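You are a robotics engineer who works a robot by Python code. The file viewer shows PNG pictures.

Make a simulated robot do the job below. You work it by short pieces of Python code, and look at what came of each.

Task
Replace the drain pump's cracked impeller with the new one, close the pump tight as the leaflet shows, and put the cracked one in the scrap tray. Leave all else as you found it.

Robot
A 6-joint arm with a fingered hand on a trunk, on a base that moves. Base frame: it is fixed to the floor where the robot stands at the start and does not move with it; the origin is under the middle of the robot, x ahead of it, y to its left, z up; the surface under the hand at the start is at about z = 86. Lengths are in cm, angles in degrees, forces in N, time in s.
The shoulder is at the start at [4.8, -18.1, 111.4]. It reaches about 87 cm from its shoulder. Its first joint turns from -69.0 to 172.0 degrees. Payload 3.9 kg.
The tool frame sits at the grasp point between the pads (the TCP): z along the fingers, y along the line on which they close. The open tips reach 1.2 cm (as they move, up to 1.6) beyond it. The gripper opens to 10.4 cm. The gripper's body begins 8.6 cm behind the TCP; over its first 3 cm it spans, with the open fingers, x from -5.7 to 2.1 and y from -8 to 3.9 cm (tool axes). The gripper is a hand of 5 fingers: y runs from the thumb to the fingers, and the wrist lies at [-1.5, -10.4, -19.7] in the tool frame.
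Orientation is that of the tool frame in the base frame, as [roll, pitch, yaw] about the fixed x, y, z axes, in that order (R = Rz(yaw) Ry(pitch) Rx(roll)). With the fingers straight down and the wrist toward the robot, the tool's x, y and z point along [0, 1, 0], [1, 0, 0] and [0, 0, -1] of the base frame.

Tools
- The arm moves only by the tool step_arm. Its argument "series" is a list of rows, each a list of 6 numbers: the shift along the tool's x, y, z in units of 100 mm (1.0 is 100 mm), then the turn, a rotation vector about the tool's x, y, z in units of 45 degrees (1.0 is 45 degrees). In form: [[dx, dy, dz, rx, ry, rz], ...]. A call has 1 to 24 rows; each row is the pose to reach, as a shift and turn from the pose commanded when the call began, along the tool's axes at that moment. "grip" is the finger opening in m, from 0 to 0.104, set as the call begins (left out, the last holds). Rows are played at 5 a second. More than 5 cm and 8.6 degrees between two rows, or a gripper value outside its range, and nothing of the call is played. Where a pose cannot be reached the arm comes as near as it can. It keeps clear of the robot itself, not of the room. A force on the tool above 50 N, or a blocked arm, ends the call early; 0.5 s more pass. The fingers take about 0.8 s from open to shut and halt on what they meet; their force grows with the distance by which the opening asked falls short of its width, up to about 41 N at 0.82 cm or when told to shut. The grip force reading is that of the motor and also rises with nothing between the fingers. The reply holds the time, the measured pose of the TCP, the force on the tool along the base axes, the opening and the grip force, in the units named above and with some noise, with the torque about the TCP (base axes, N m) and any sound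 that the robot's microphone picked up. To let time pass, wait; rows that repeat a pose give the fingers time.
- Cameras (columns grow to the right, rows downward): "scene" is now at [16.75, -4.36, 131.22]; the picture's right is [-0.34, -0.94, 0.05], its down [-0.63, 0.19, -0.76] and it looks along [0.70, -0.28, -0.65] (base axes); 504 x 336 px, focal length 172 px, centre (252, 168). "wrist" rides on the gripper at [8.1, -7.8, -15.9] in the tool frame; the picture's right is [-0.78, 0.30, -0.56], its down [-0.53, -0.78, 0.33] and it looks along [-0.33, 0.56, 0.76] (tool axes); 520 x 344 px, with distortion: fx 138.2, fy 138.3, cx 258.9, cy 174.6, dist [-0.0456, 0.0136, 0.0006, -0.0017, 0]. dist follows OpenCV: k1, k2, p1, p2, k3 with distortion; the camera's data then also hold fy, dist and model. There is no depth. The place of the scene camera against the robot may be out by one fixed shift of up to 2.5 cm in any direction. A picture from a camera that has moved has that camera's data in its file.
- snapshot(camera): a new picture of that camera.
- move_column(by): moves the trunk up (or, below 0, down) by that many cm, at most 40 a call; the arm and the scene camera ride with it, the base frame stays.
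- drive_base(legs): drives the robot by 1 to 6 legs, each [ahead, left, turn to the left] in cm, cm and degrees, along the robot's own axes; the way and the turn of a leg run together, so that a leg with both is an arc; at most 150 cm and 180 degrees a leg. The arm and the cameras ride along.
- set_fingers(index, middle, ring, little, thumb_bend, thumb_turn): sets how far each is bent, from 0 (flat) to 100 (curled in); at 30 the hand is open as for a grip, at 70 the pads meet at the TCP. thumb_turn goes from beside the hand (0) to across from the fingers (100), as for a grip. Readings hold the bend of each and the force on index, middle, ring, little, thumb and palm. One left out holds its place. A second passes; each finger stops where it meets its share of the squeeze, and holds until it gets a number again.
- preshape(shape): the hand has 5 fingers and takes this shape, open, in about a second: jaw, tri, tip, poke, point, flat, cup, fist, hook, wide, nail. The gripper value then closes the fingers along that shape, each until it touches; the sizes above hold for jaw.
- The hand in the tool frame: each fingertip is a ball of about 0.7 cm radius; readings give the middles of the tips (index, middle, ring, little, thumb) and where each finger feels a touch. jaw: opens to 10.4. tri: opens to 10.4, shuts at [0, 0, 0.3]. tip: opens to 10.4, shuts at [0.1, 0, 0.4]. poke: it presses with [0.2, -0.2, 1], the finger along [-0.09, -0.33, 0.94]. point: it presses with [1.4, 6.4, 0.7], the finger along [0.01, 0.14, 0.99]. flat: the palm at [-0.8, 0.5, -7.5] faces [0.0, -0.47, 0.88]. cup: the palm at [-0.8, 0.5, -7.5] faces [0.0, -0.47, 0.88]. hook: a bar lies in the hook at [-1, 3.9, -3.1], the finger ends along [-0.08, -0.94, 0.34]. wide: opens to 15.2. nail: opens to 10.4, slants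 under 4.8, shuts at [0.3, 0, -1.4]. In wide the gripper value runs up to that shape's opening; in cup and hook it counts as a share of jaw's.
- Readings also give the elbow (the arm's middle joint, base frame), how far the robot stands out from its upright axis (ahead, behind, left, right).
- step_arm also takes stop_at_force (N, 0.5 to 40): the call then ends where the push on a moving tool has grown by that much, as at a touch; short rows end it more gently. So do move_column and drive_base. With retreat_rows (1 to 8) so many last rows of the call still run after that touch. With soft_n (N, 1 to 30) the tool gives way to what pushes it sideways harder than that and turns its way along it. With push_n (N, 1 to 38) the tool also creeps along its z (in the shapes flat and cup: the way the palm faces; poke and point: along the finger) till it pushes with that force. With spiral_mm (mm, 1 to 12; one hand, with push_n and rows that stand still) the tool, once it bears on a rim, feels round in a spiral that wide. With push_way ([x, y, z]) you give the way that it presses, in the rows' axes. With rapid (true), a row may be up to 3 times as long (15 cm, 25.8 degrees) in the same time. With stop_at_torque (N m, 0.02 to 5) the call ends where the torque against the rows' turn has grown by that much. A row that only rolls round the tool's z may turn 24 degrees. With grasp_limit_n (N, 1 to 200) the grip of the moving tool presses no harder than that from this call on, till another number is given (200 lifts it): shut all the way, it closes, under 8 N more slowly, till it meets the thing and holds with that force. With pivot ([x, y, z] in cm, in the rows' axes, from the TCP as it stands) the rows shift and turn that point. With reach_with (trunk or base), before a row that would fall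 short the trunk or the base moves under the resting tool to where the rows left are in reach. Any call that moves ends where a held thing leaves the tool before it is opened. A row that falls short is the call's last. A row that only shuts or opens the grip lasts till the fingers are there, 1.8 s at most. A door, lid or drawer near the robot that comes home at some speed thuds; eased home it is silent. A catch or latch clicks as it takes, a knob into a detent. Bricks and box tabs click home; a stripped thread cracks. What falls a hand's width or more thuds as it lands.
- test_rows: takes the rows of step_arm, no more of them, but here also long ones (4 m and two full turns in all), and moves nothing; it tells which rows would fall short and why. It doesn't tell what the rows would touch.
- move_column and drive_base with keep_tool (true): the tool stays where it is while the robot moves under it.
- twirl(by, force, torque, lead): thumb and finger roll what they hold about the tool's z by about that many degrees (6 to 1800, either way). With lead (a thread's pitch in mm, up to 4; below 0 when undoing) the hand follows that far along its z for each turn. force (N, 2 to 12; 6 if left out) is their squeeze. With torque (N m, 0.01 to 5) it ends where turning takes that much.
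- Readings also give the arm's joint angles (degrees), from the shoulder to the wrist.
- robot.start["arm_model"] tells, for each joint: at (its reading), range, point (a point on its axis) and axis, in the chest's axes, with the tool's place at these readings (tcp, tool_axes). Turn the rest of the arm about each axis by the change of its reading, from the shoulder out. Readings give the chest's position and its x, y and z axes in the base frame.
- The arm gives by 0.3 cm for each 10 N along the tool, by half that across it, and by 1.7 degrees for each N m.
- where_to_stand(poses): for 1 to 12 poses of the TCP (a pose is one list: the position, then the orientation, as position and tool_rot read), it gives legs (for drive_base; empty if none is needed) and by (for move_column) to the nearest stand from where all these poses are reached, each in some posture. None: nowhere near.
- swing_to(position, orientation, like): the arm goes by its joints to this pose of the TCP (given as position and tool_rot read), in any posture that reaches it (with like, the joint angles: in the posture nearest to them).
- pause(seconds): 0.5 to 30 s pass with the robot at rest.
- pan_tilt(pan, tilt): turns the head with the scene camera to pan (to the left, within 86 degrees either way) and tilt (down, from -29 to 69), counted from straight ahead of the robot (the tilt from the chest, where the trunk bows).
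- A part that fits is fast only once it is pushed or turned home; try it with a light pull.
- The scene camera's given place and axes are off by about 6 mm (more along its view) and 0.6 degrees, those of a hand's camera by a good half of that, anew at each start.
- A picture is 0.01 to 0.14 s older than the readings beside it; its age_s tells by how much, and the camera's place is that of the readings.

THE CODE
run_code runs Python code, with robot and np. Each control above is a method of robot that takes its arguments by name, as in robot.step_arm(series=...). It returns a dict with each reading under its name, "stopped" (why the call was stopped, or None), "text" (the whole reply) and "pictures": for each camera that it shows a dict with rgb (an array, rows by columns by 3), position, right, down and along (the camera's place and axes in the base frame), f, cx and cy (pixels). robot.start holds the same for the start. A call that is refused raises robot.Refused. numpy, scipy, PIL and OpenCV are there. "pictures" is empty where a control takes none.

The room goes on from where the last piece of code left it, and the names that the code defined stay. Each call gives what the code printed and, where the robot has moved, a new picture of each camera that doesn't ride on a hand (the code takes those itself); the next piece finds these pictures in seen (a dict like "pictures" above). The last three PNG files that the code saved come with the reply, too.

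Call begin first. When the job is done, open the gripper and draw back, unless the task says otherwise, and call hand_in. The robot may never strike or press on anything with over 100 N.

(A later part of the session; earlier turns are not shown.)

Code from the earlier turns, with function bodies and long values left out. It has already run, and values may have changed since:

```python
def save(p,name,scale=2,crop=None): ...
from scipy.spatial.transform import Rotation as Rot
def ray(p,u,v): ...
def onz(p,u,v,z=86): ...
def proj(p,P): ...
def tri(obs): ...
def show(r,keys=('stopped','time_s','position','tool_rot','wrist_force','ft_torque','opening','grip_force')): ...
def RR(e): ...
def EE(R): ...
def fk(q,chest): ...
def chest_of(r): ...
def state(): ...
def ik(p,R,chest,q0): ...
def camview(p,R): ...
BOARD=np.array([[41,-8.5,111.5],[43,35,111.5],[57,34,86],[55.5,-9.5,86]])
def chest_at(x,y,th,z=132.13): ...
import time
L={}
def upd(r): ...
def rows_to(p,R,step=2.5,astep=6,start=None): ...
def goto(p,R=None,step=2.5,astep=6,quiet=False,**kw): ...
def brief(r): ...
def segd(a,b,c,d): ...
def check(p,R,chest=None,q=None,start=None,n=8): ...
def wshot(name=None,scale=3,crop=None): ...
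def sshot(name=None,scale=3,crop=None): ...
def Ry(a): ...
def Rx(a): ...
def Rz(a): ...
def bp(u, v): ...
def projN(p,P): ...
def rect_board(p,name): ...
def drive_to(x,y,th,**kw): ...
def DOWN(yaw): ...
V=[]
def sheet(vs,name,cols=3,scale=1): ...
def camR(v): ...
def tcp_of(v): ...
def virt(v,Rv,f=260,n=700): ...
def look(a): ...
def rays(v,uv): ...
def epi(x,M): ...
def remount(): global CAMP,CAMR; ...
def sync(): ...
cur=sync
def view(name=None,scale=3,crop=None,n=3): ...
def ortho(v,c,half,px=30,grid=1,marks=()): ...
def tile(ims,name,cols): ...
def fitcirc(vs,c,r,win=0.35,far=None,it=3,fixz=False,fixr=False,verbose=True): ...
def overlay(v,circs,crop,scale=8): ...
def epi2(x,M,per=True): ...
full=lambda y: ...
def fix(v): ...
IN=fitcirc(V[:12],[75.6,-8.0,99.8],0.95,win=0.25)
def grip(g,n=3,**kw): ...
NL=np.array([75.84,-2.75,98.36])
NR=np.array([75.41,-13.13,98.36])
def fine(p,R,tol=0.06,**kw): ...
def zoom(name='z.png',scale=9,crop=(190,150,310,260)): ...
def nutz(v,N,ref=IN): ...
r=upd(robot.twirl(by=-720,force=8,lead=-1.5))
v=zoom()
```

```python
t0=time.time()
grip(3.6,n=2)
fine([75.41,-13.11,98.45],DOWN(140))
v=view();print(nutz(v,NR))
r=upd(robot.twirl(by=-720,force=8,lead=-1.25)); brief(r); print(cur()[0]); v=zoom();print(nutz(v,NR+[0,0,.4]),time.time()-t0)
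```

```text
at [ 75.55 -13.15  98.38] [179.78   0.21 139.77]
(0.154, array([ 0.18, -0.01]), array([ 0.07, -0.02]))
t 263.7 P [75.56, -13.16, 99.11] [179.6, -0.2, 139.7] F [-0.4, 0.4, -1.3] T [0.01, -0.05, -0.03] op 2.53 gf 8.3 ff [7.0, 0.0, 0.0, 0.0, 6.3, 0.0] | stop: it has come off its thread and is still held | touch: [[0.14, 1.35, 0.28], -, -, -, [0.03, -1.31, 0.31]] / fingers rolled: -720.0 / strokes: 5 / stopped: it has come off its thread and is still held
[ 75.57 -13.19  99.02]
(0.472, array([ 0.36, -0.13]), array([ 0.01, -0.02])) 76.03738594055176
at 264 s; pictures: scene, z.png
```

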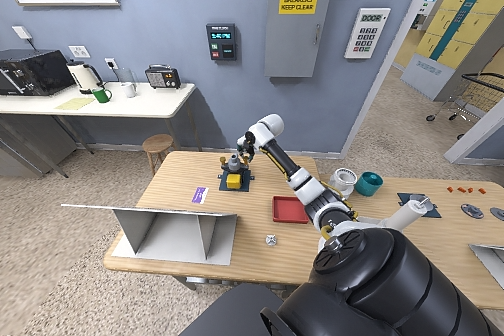

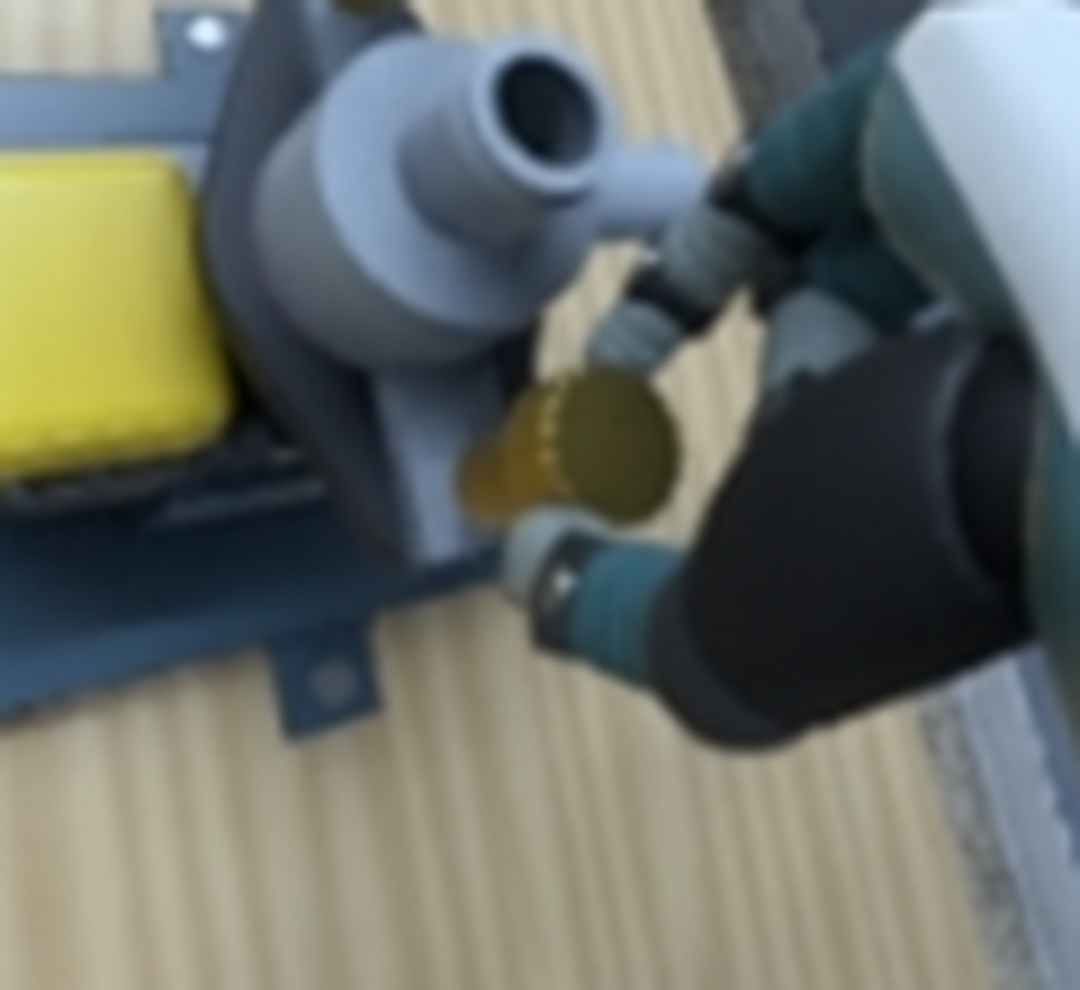

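```python
p,R=cur()
r=goto(p+[0,0,1.5],R,step=0.4,stop_at_force=4)
if not r['stopped']: r=goto(p+[0,0,4.5],R,step=0.6,stop_at_force=4)
v=zoom(); print(cur()[0])
```

```text
t 264.9 P [75.55, -13.22, 100.65] [179.6, -0.2, 139.7] F [0.0, 0.3, -0.3] T [0.0, 0.02, -0.01] op 2.05 gf 24.8 ff [22.8, 0.0, 0.0, 0.0, 22.6, 0.0] | stop: None | touch: [[0.22, 1.39, 0.42], -, -, -, [-0.2, -1.26, 0.19]] / joints allow a turn about the tool's z of: [120.0, -80.0]
t 266.4 P [75.3, -12.94, 103.51] [179.6, -0.2, 139.7] F [0.2, -0.3, -0.9] T [0.02, -0.01, 0.02] op 2.05 gf 25.1 ff [23.8, 0.1, 0.1, 0.0, 23.8, 0.0] | stop: None | touch: [[0.08, 1.35, 0.32], -, -, -, [0.26, -1.24, 0.3]] / joints allow a turn about the tool's z of: [110.0, -70.0]
[ 75.38 -13.02 103.38]
at 266 s; pictures: scene, z.png
```

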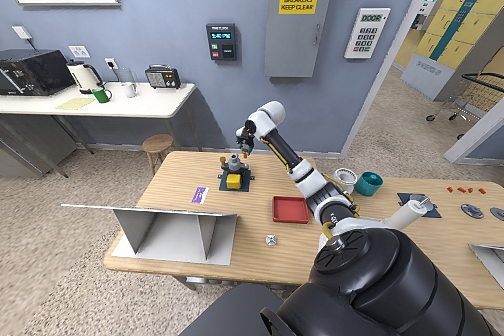

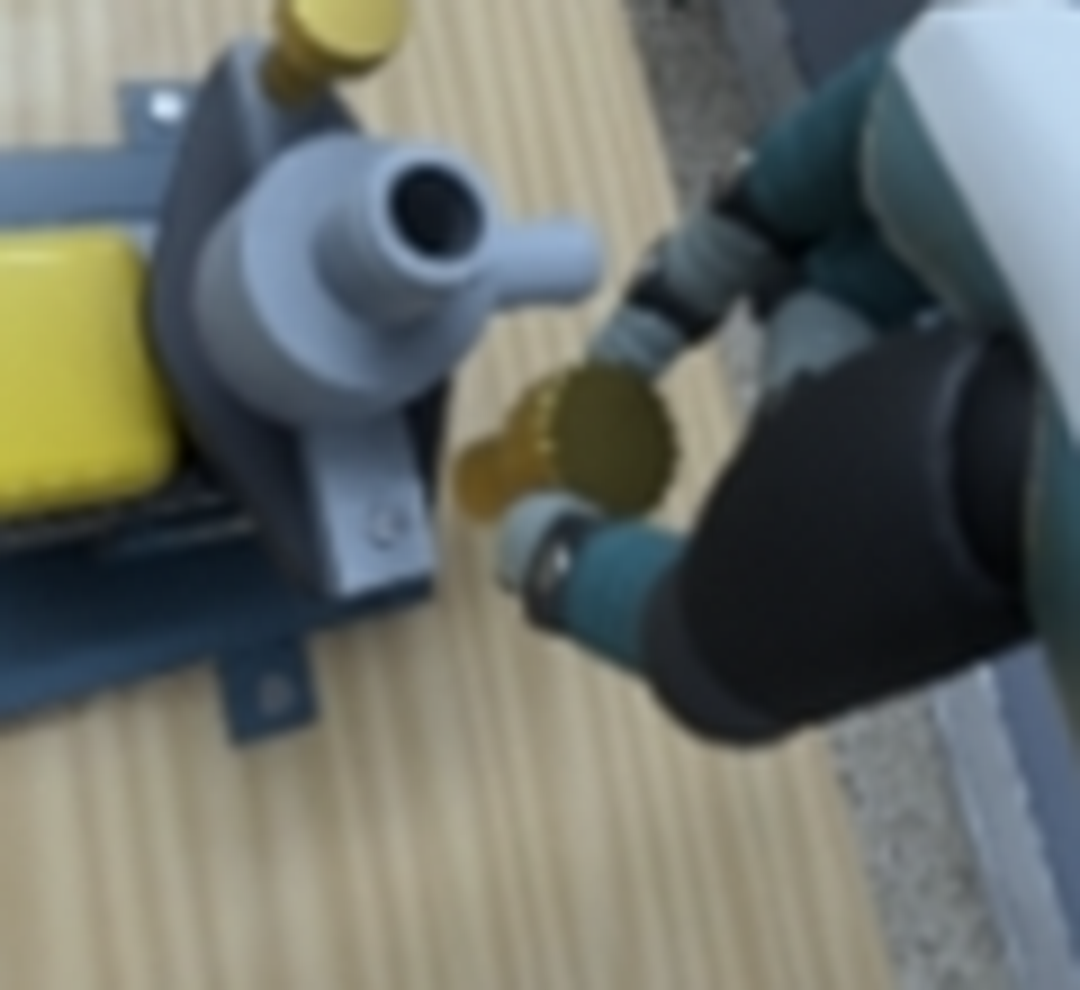

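```python
def nutover(v,dx=0,dy=0.05,top=0.15):
    o=v['tp']+v['tR']@np.array([dx,dy,0])
    return overlay(v,[[o[0],o[1],o[2]+top,1.3],[o[0],o[1],o[2]+top-1.2,1.3],[o[0],o[1],o[2]+top-3.6,.8]],(225,175,285,225),12)
a=nutover(v)
PKR=np.array([74.,-26.])
goto([*PKR,103],DOWN(140)); goto([*PKR,92],DOWN(140),step=1.5,stop_at_force=4)
v=view('w.png'); tile([a,nutover(v)],'t.png',2)
```

```text
t 268.0 P [74.47, -22.62, 103.27] [179.9, 0.1, 139.6] F [-0.6, 0.7, -0.8] T [0.01, 0.02, 0.01] op 1.99 gf 25.2 ff [23.5, 0.0, 0.0, 0.1, 23.6, 0.0] | stop: None | touch: [[0.12, 1.42, 0.31], -, -, -, [0.07, -1.28, 0.3]] / out of reach, approached as far as the arm can: row 5 (row 5: the arm can't take that pose from this posture; short by 1.1 cm and 0.0 degrees) / joints allow a turn about the tool's z of: [0.0, -70.0]
t 273.7 P [73.94, -26.08, 91.9] [179.9, -0.3, 140.5] F [0.6, -1.0, -0.6] T [0.01, 0.0, 0.03] op 1.98 gf 24.8 ff [23.7, 0.0, 0.0, 0.0, 23.7, 0.0] | stop: None | touch: [[0.12, 1.38, 0.29], -, -, -, [-0.03, -1.37, 0.27]] / joints allow a turn about the tool's z of: [140.0, -80.0]
at 274 s; pictures: scene, w.png, t.png
```

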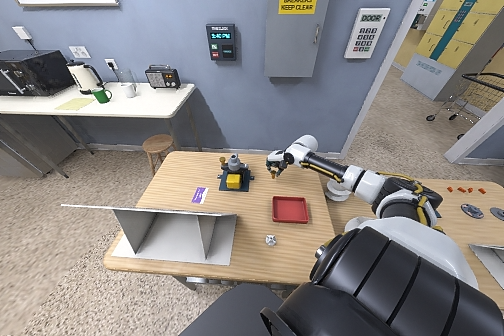

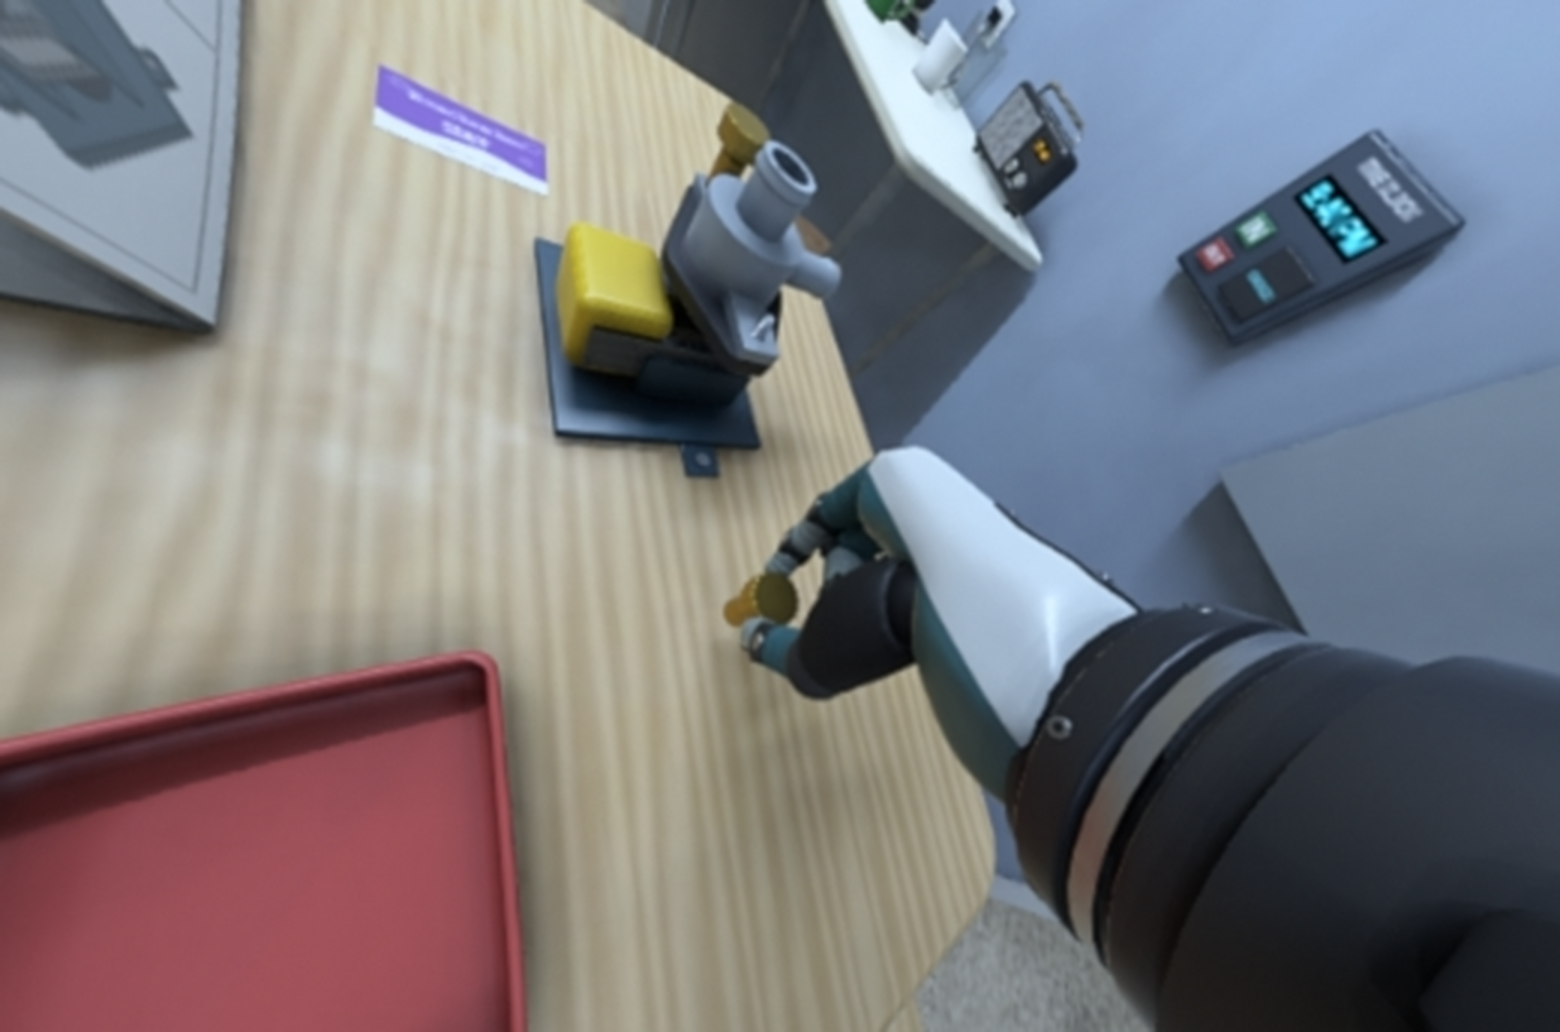

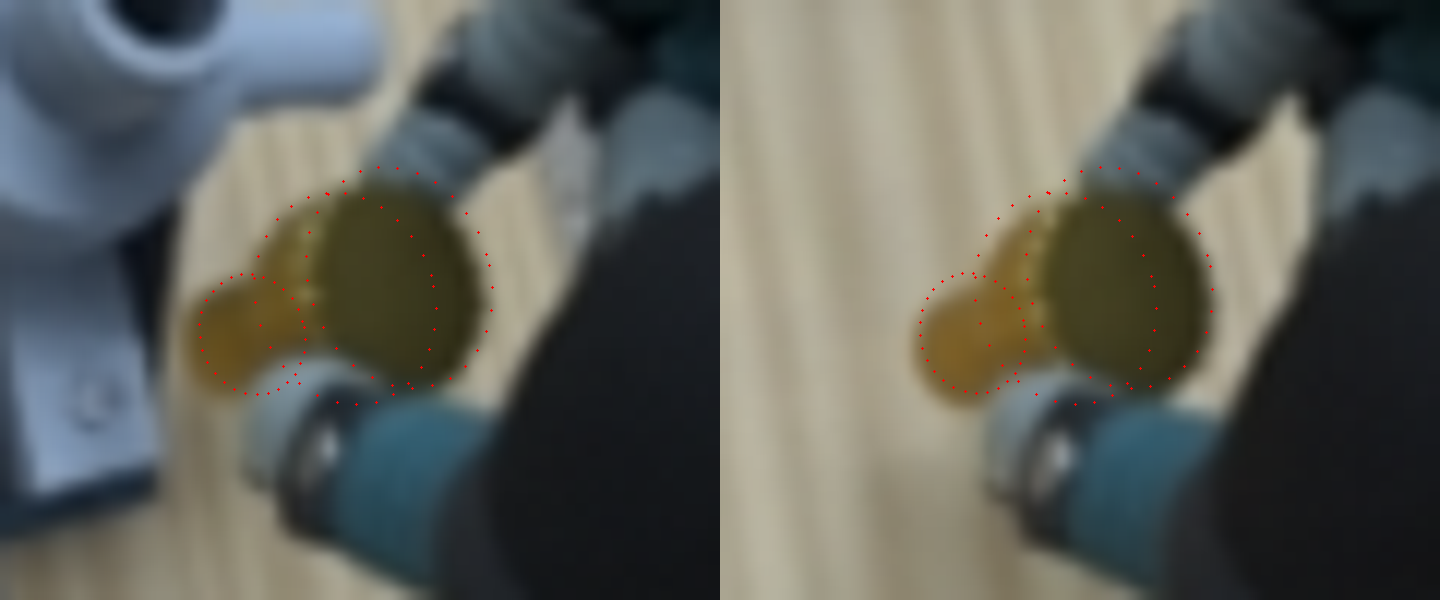

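```python
def touch_down(dz,f=2,step=0.15,**kw):
    p,R=cur(); return goto(p-[0,0,dz],R,step=step,stop_at_force=f,**kw)
fine([*PKR,90.6],DOWN(140))
r=grip(0,n=3,grasp_limit_n=8)
r=touch_down(1.6,f=2,step=0.1)
r=upd(robot.pause(seconds=0.6)); brief(r); print(cur()[0])
v=view(); tile([nutover(v)],'t.png',1)
```

```text
at [ 73.96 -26.01  90.55] [-179.83   -0.29  139.87]
t 279.8 P [73.75, -26.1, 89.58] [-179.7, -0.2, 139.9] F [0.6, -0.3, -0.6] T [0.02, 0.03, 0.0] op 2.13 gf 8.2 ff [7.8, 0.1, 0.2, 0.0, 8.0, 0.0] | stop: stopped in row 14: the force on the tool changed by as much as was asked; the commanded pose now lies on the row's line, as far along as the tool got | touch: [[0.08, 1.3, 0.37], -, -, -, [-0.07, -1.34, 0.26]] / joints allow a turn about the tool's z of: [180.0, -70.0] / stopped in row 14: the force on the tool changed by as much as was asked; the commanded pose now lies on the row's line, as far along as the tool got
t 280.4 P [73.75, -26.09, 89.58] [-179.7, -0.2, 139.9] F [-0.6, -0.8, 0.6] T [0.0, -0.01, -0.01] op 2.13 gf 7.9 ff [7.7, 0.1, 0.1, 0.0, 7.9, 0.0] | stop: None | mean force: [-0.29, 0.1, -0.19] / touch: [[0.11, 1.3, 0.38], -, -, -, [-0.12, -1.24, 0.3]]
[ 73.77 -26.11  89.46]
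at 280 s; pictures: scene, t.png
```

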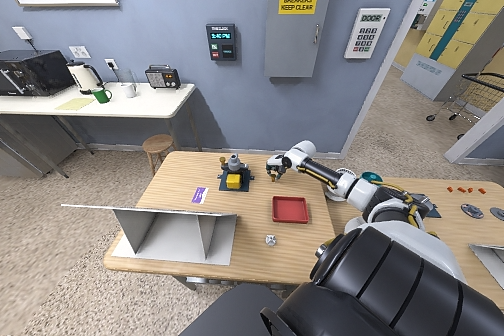

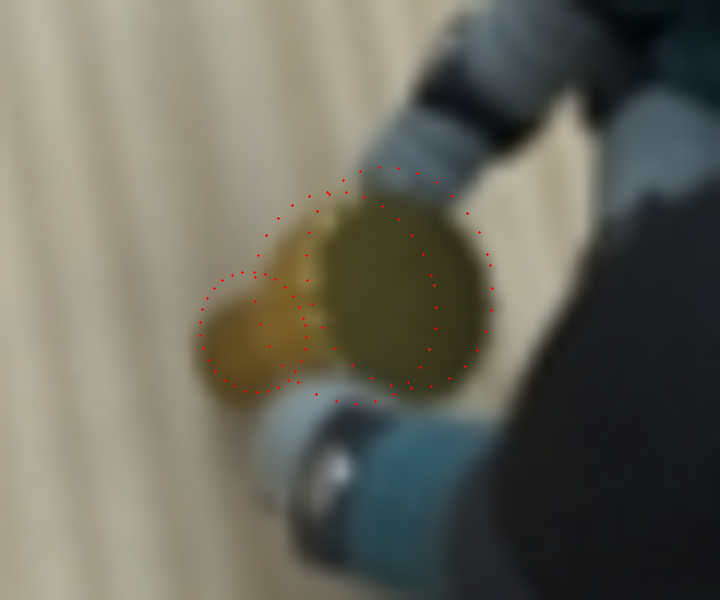

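```python
def nudge(d,n=4,**kw):
    R=RR(L['r']['tool_rot']); t=R.T@np.array(d,float)/10
    r=upd(robot.step_arm(series=[[float(t[0]),float(t[1]),float(t[2]),0,0,0]]*n,**kw))
    print('nudge',d,'P',r['position'],'meanF',r.get('mean force'),'T',r['ft_torque'],'op',r['opening'],r['stopped']); return r
r=nudge([0,0,-0.1]); 
if r['mean force'][2]<1.0: r=nudge([0,0,-0.1])
```

```text
nudge [0, 0, -0.1] P [73.74, -26.15, 89.55] meanF [-0.15, 0.48, 0.76] T [0.05, 0.01, 0.01] op 2.13 None
nudge [0, 0, -0.1] P [73.94, -26.19, 89.37] meanF [-0.78, -0.56, 3.42] T [0.02, -0.01, 0.04] op 2.15 None
at 282 s; pictures: scene
```

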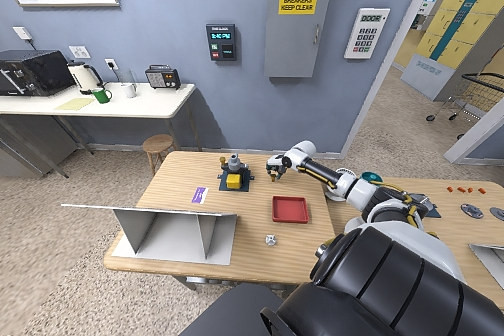

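```python
r=nudge([0,0,0.07])
r=grip(0,n=3,grasp_limit_n=2); brief(r)
r=grip(3.3,n=4); brief(r)
v1=view()
r=grip(4.6,n=3)
p,R=cur(); goto(p+[0,0,5],R,step=1)
v=zoom()
fitcirc([v1,v],[73.8,-26.2,89.6],1.3,far=-0.3,fixr=True,win=0.45)
```

```text
nudge [0, 0, 0.07] P [73.92, -26.17, 89.38] meanF [-0.56, -0.09, 1.69] T [-0.02, -0.01, -0.03] op 2.15 None
t 284.1 P [73.92, -26.18, 89.36] [-179.7, -0.2, 139.9] F [-1.0, 0.3, 2.3] T [-0.01, 0.02, -0.01] op 2.37 gf 2.5 ff [2.7, 0.0, 0.0, 0.0, 3.1, 0.0] | stop: None | mean force: [-0.63, -0.08, 2.03] / touch: [[0.12, 1.33, 0.41], -, -, -, [-0.13, -1.26, 0.28]] / joints allow a turn about the tool's z of: [180.0, -70.0]
t 285.6 P [73.83, -25.95, 89.42] [-179.7, -0.2, 139.9] F [0.7, 0.0, -0.3] T [0.0, 0.0, 0.04] op 3.39 gf 0.0 ff [0.1, 0.0, 0.0, 0.0, 0.0, 0.0] | stop: None | mean force: [-0.24, -0.06, 0.62] / joints allow a turn about the tool's z of: [180.0, -70.0]
t 288.3 P [73.89, -26.16, 94.42] [-179.7, -0.3, 139.9] F [-0.5, -0.4, 0.2] T [-0.02, -0.02, -0.02] op 4.57 gf 0.1 ff [0.0, 0.0, 0.0, 0.0, 0.0, 0.1] | stop: None | joints allow a turn about the tool's z of: [130.0, -90.0]
[ 73.897 -26.222  89.463   1.3  ] n 40 med 0.005
at 288 s; pictures: scene, z.png
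```

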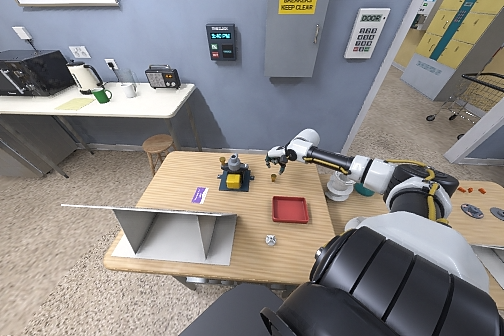

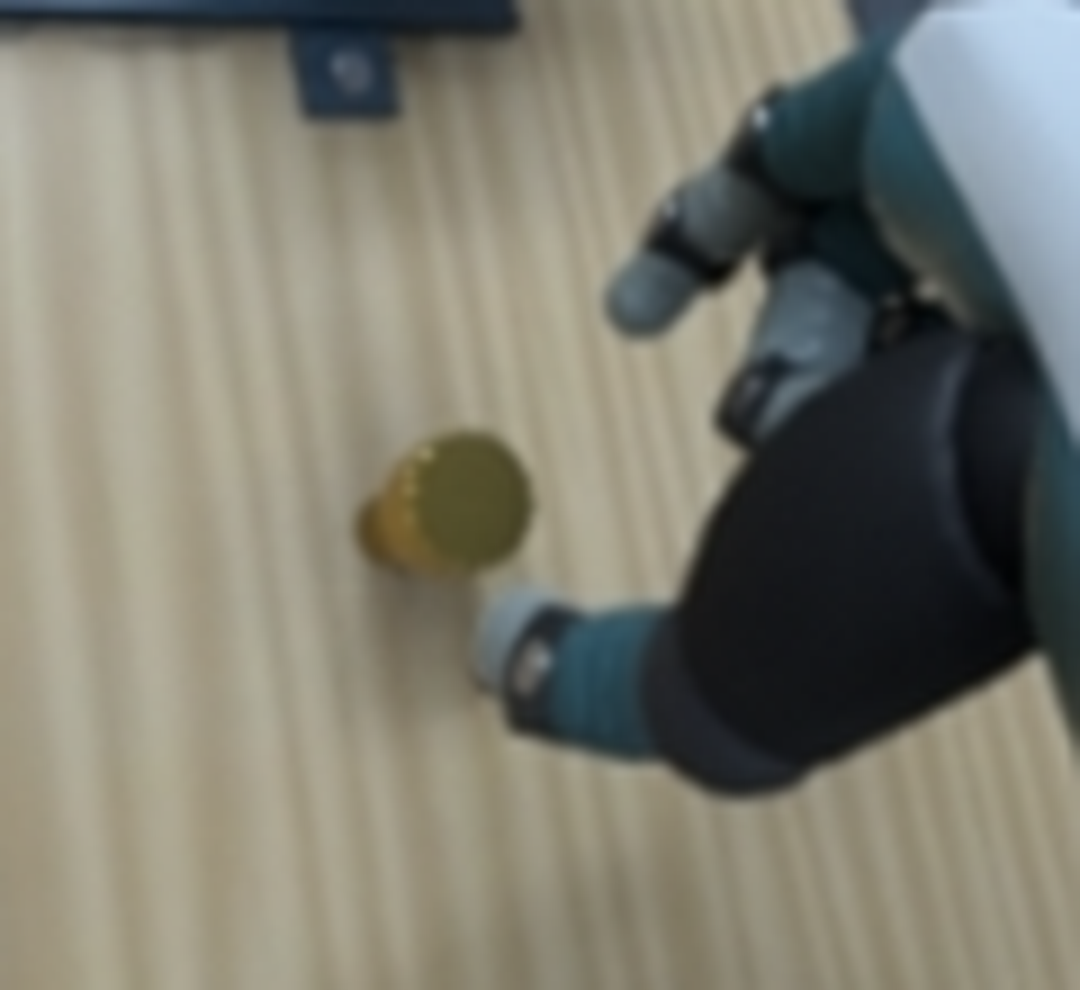

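```python
PKR=np.array([73.9,-26.2,89.46])
def path_ok(wps,start=None,q=None,minclear=9):
    st=start or cur(); q=q if q is not None else L['r']['joint angles']; chest=chest_of(L['r']); worst=0;mc=99
    for p,R in wps:
        p=np.array(p,float);p0,Rc=st;rv=Rot.from_matrix(Rc.T@R).as_rotvec();n=int(max(2,np.linalg.norm(p-p0)/2,np.degrees(np.linalg.norm(rv))/6))
        for k in range(1,n+1):
            pk=p0+(p-p0)*k/n;q,e=ik(pk,Rc@Rot.from_rotvec(rv*k/n).as_matrix(),chest,q);pts=fk(q,chest)[2]
            worst=max(worst,e);mc=min(mc,segd(pts[1],pts[3],BOARD[0],BOARD[1]),segd(pts[3],pts[5],BOARD[0],BOARD[1]),segd(pts[5],pk,BOARD[0],BOARD[1]))
        st=(p,R)
    print('path: err %.2f clear %.0f'%(worst,mc),q.round()); return worst<0.05 and mc>minclear
def travel(wps,**kw):
    assert path_ok(wps),'bad path'
    for p,R in wps:
        r=goto(p,R,quiet=True,**kw)
        if r['stopped'] or 'out of reach' in r['text']: brief(r); raise RuntimeError('stopped')
    brief(r); return r
travel([([75,-20,98],DOWN(135)),([75.5,-16,103.5],DOWN(135)),([*NL[:2],103.5],DOWN(140)),([*NL[:2],100.5],DOWN(140))])
v=view()
r=goto([*NL[:2],98.2],DOWN(140),step=0.6,stop_at_force=4)
v=zoom();print(cur()[0],nutz(v,NL))
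```

```text
path: err 0.00 clear 15 [ 35.  20.   0.  84.  26. -82. -10.]
t 293.8 P [75.75, -2.81, 100.46] [179.9, 0.1, 140.0] F [0.5, 0.1, -0.2] T [0.0, 0.04, 0.0] op 4.57 gf 0.1 ff [0.0, 0.1, 0.0, 0.0, 0.0, 0.0] | stop: None | joints allow a turn about the tool's z of: [130.0, -70.0]
t 295.5 P [75.97, -2.72, 98.41] [-179.6, 0.1, 140.0] F [-0.3, 0.1, 1.4] T [-0.03, 0.03, -0.01] op 4.58 gf 0.0 ff [0.0, 0.0, 0.0, 0.0, 1.2, 0.1] | stop: stopped in row 4: the force on the tool changed by as much as was asked; the commanded pose now lies on the row's line, as far along as the tool got | touch: [-, -, -, -, [-0.29, -3.47, 1.22]] / joints allow a turn about the tool's z of: [120.0, -60.0] / stopped in row 4: the force on the tool changed by as much as was asked; the commanded pose now lies on the row's line, as far along as the tool got
[75.94 -2.85 98.32] (-0.032, array([-0.05, -0.03]), array([-0.03, -0.04]))
at 296 s; pictures: scene, z.png
```

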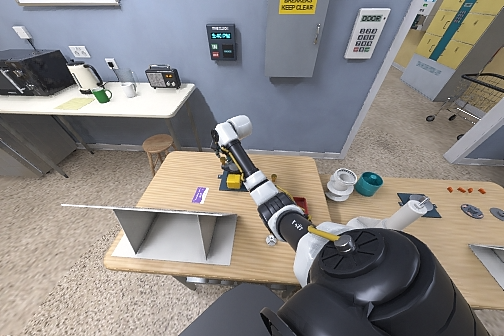

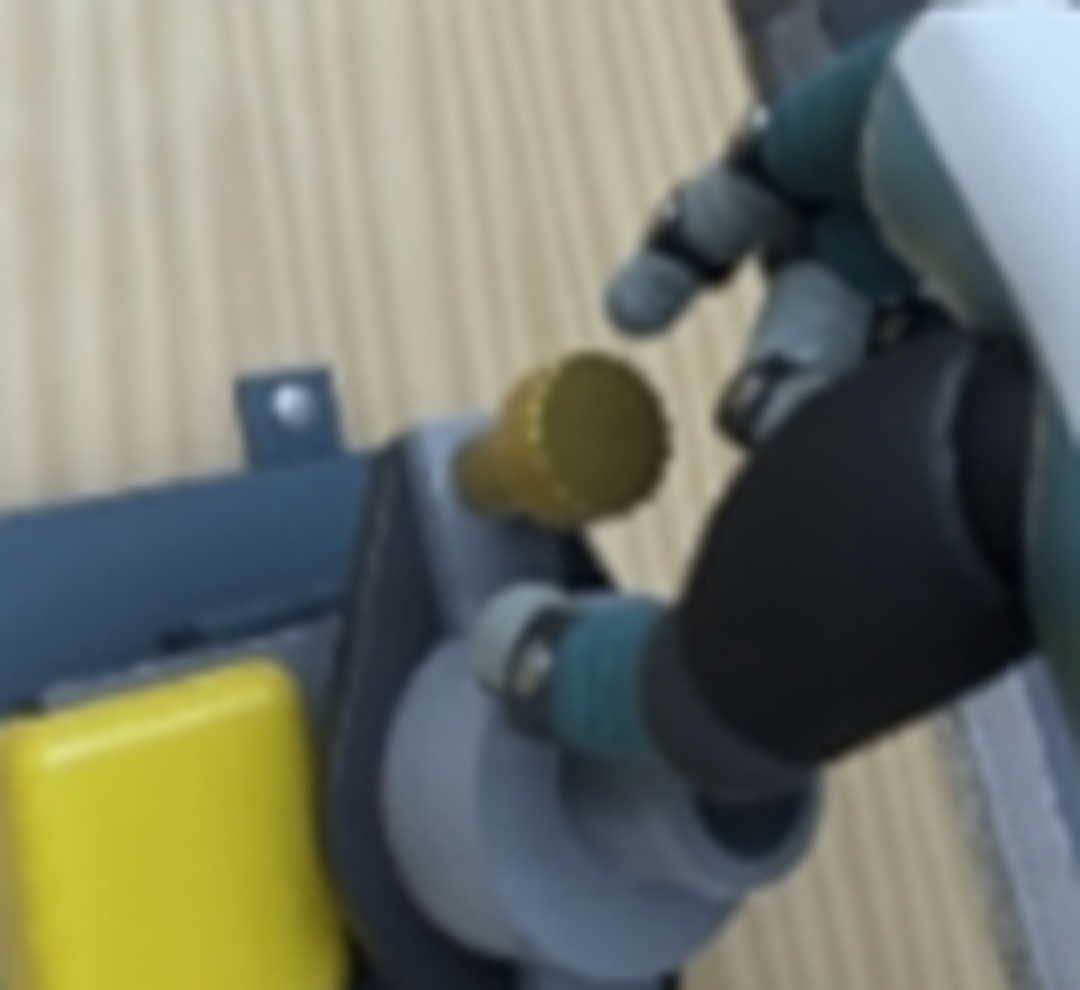

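```python
nudge([0,0,0.4],n=2); grip(3.6,n=3)
travel([([*NL[:2],98.7],DOWN(130))])
fine([*NL[:2],98.2],DOWN(130),step=0.3,stop_at_force=4)
r=grip(0,n=6,grasp_limit_n=6); brief(r)
r=grip(0,n=4,grasp_limit_n=25); brief(r)
for i in range(8):
    r=upd(robot.step_arm(series=[[0,0,0,0,0,-2.5/45]]*4)); print(r['tool_rot'],r['mean force'],r['ft_torque'],r['opening'],r['finger forces'],r['fingertips'][0],r['fingertips'][4],r['stopped'])
v=zoom()
```

```text
nudge [0, 0, 0.4] P [75.84, -2.83, 98.67] meanF None T [0.01, -0.01, 0.02] op 4.61 None
path: err 0.00 clear 14 [ 32.  18.   0.  84.  17. -80.  -0.]
t 298.3 P [75.75, -2.78, 98.73] [-179.9, -0.4, 130.2] F [0.5, -0.3, -0.4] T [0.02, 0.03, -0.03] op 3.61 gf 0.0 ff [0.0, 0.0, 0.0, 0.1, 0.0, 0.1] | stop: None | joints allow a turn about the tool's z of: [120.0, -70.0]
at [75.89 -2.88 98.02] [-179.79    0.13  129.76]
t 302.7 P [75.84, -2.79, 98.17] [-179.8, 0.3, 129.8] F [0.0, 0.3, 0.9] T [-0.05, -0.02, 0.03] op 2.32 gf 6.1 ff [5.6, 0.1, 0.0, 0.1, 4.9, 0.1] | stop: None | mean force: [0.51, 0.16, 0.01] / touch: [[0.02, 1.53, 0.39], -, -, -, [0.06, -1.19, 0.32]] / joints allow a turn about the tool's z of: [110.0, -70.0]
t 304.2 P [75.83, -2.82, 98.16] [-179.8, 0.3, 129.7] F [2.0, -0.9, 0.5] T [0.01, -0.06, 0.01] op 2.04 gf 25.0 ff [23.0, 0.0, 0.1, 0.0, 22.8, 0.0] | stop: None | mean force: [1.13, -0.73, 0.24] / touch: [[0.03, 1.52, 0.31], -, -, -, [0.13, -1.15, 0.17]] / joints allow a turn about the tool's z of: [110.0, -70.0]
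[-179.8, 0.3, 132.2] [0.4, -1.96, -0.31] [0.0, -0.03, -0.06] 2.05 [21.9, 0.1, 0.1, 0.1, 23.0, 0.0] [-0.02, 1.83, 0.37] [0.0, -1.6, 0.22] None
[-179.8, 0.0, 134.6] [-0.1, -3.68, -0.38] [0.04, 0.05, -0.03] 2.02 [21.3, 0.0, 0.0, 0.0, 23.9, 0.0] [-0.02, 1.83, 0.37] [0.02, -1.73, 0.26] None
[180.0, 0.4, 136.9] [1.28, -3.64, 0.27] [-0.03, 0.02, -0.02] 2.02 [21.4, 0.0, 0.0, 0.0, 23.6, 0.0] [-0.02, 1.83, 0.37] [-0.05, -1.54, 0.32] None
[-179.9, 0.3, 139.5] [-0.14, -4.01, -0.01] [0.0, 0.02, -0.04] 2.01 [21.3, 0.0, 0.1, 0.0, 24.6, 0.1] [-0.02, 1.83, 0.37] [0.14, -1.73, 0.2] None
[-179.9, 0.3, 142.2] [1.46, -3.17, 0.27] [-0.05, -0.01, -0.01] 2.01 [21.7, 0.1, 0.0, 0.0, 24.0, 0.1] [-0.02, 1.83, 0.37] [-0.01, -1.65, 0.28] None
[-179.7, 0.1, 144.6] [2.18, -3.16, -0.04] [-0.03, 0.01, -0.05] 2.01 [21.7, 0.0, 0.0, 0.0, 23.7, 0.0] [-0.02, 1.83, 0.37] [-0.01, -1.65, 0.28] None
[179.9, -0.1, 147.3] [1.7, -3.06, 0.3] [0.0, -0.03, -0.03] 2.02 [21.5, 0.0, 0.0, 0.1, 23.7, 0.0] [-0.02, 1.83, 0.37] [0.01, -1.47, 0.36] None
[179.8, 0.0, 149.6] [1.73, -2.99, 0.06] [0.01, 0.02, -0.02] 2.01 [21.7, 0.0, 0.1, 0.0, 24.0, 0.0] [0.14, 1.71, 0.32] [-0.1, -1.65, 0.18] None
at 312 s; pictures: scene, z.png
```

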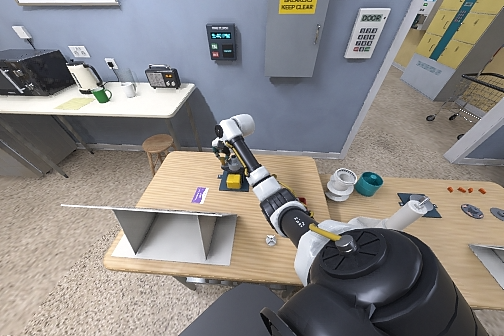

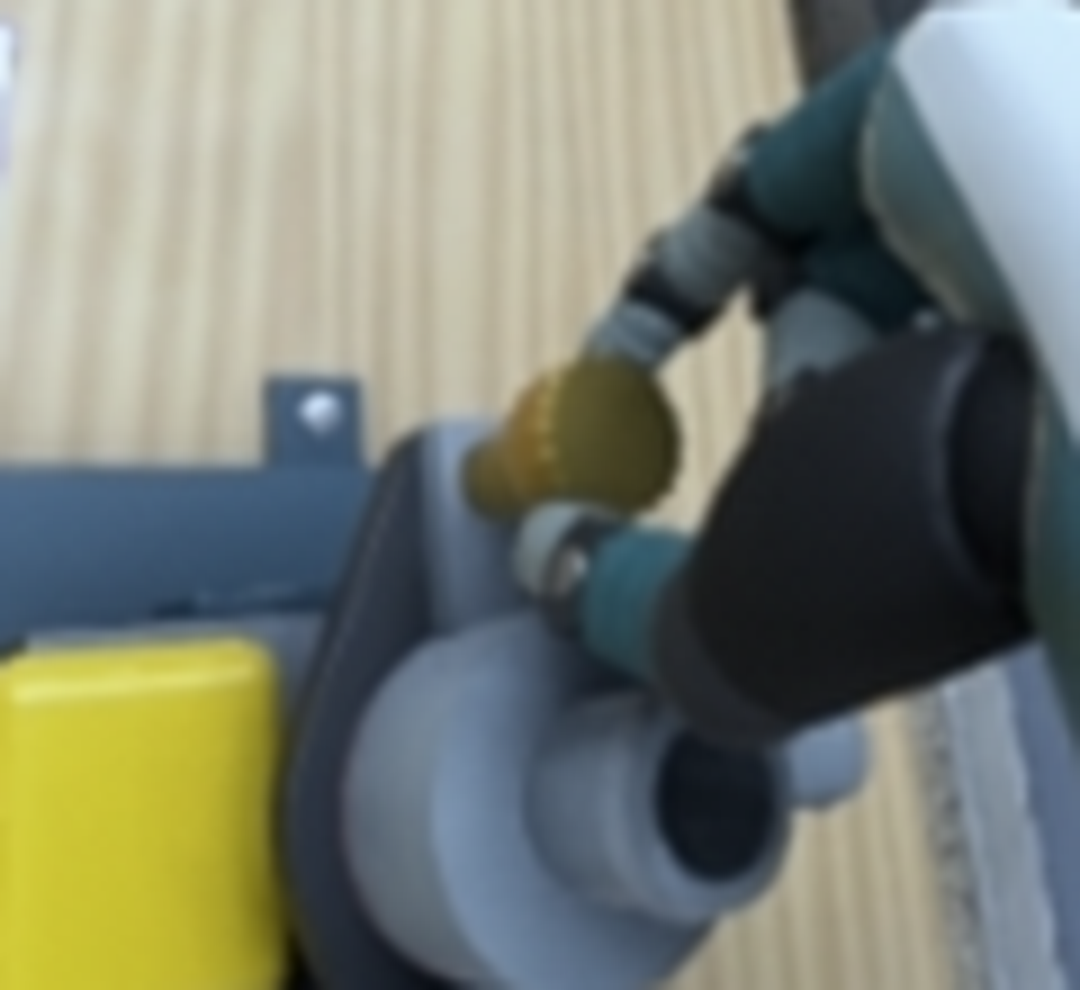

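```python
grip(3.5,n=4)
NLg=np.array([75.9,-2.76])
fine([*NLg,98.25],DOWN(130))
v=view();print(nutz(v,NL))
r=upd(robot.twirl(by=-720,force=8,lead=-1.25)); brief(r); print(cur()[0]); v=zoom();print(nutz(v,NL))
```

```text
at [75.91 -2.78 98.22] [-179.78    0.04  129.73]
(-0.164, array([-0.15,  0.02]), array([-0.03,  0.05]))
t 374.2 P [75.65, -1.19, 99.97] [179.4, -0.3, -157.2] F [-0.5, -0.5, 0.5] T [-0.05, 0.03, 0.03] op 0.0 gf 8.0 ff [0.1, 0.1, 0.0, 0.0, 0.1, 0.0] | stop: the grip shut on nothing | mean force: [-0.07, -0.04, -0.07] / fingers rolled: -231.0 / strokes: 4 / stopped: the grip shut on nothing
[75.46 -1.41 99.83]
(0.473, array([0.1 , 0.05]), array([-0.08, -0.18]))
at 374 s; pictures: scene, z.png
```

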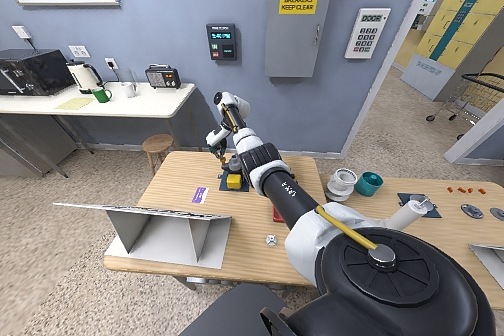

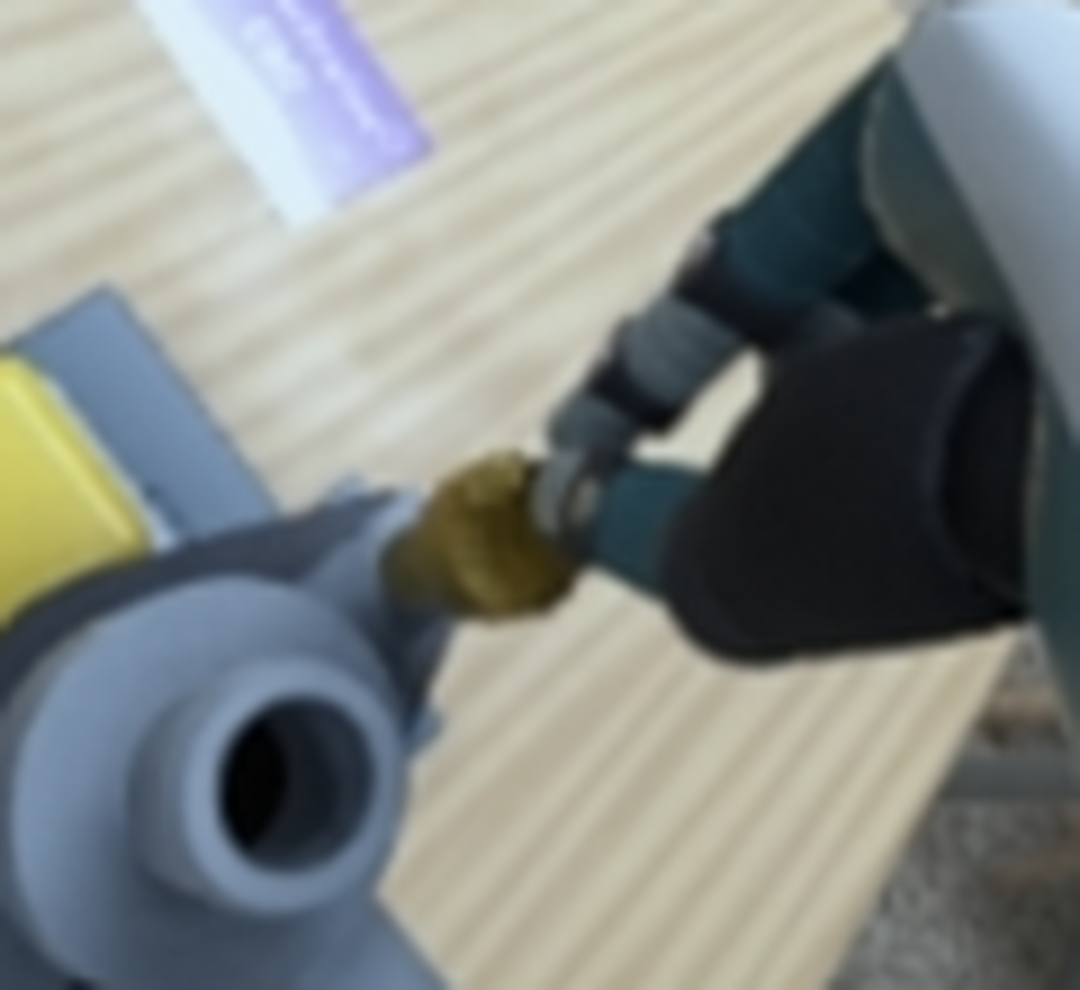

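```python
r=upd(robot.pause(seconds=0.5)); print(r['text'])
s5=sshot('s.png',5,(30,100,330,300))
v=view('w.png')
print(fk(r['joint angles'],chest_of(r))[2].round(1))
```

```text
time_s: 374.7
position: [75.65, -1.19, 99.97]
tool_rot: [179.4, -0.3, -157.2]
wrist_force: [-0.2, 0.6, 0.4]
mean force: [-0.17, -0.35, -0.37]
ft_torque: [-0.04, -0.01, 0.01]
opening: 0.0
grip_force: 25.6
shape: tip
bend: [71.0, 100.0, 100.0, 100.0, 70.0, 100.0]
finger forces: [0.0, 0.0, 0.0, 0.0, 0.0, 0.0]
fingertips: [[0.37, 0.07, 0.32], [-0.77, -0.27, -5.72], [-2.46, -0.47, -6.5], [-3.72, -0.64, -7.03], [-0.24, -0.62, 0.25]]
joint angles: [60.8, 21.3, 0.0, 40.7, 48.5, -98.8, -80.1]
elbow: [50.24, -18.56, 119.5]
trunk travel left (down, up): [-42.5, 3.2]
robot x, y, heading: [8.84, -15.67, 41.9]
stands out: [66.5, 30.8, 29.4, 49.8]
chest position: [6.59, -17.76, 132.24]
chest axes: [[0.7473, 0.6645, -0.0053], [-0.6645, 0.7473, 0.0031], [0.006, 0.0012, 1.0]]
head pan, tilt: [-40.0, 45.1]
[[ 16.6 -23.3 132.3]
 [ 21.2 -28.5 132.3]
 [ 29.6 -25.8 127.8]
 [ 50.4 -18.7 119.8]
 [ 59.7 -14.9 119.1]
 [ 80.8 -10.3 119.9]
 [ 79.5  -7.3 115.6]]
at 375 s; pictures: scene, s.png, w.png
```

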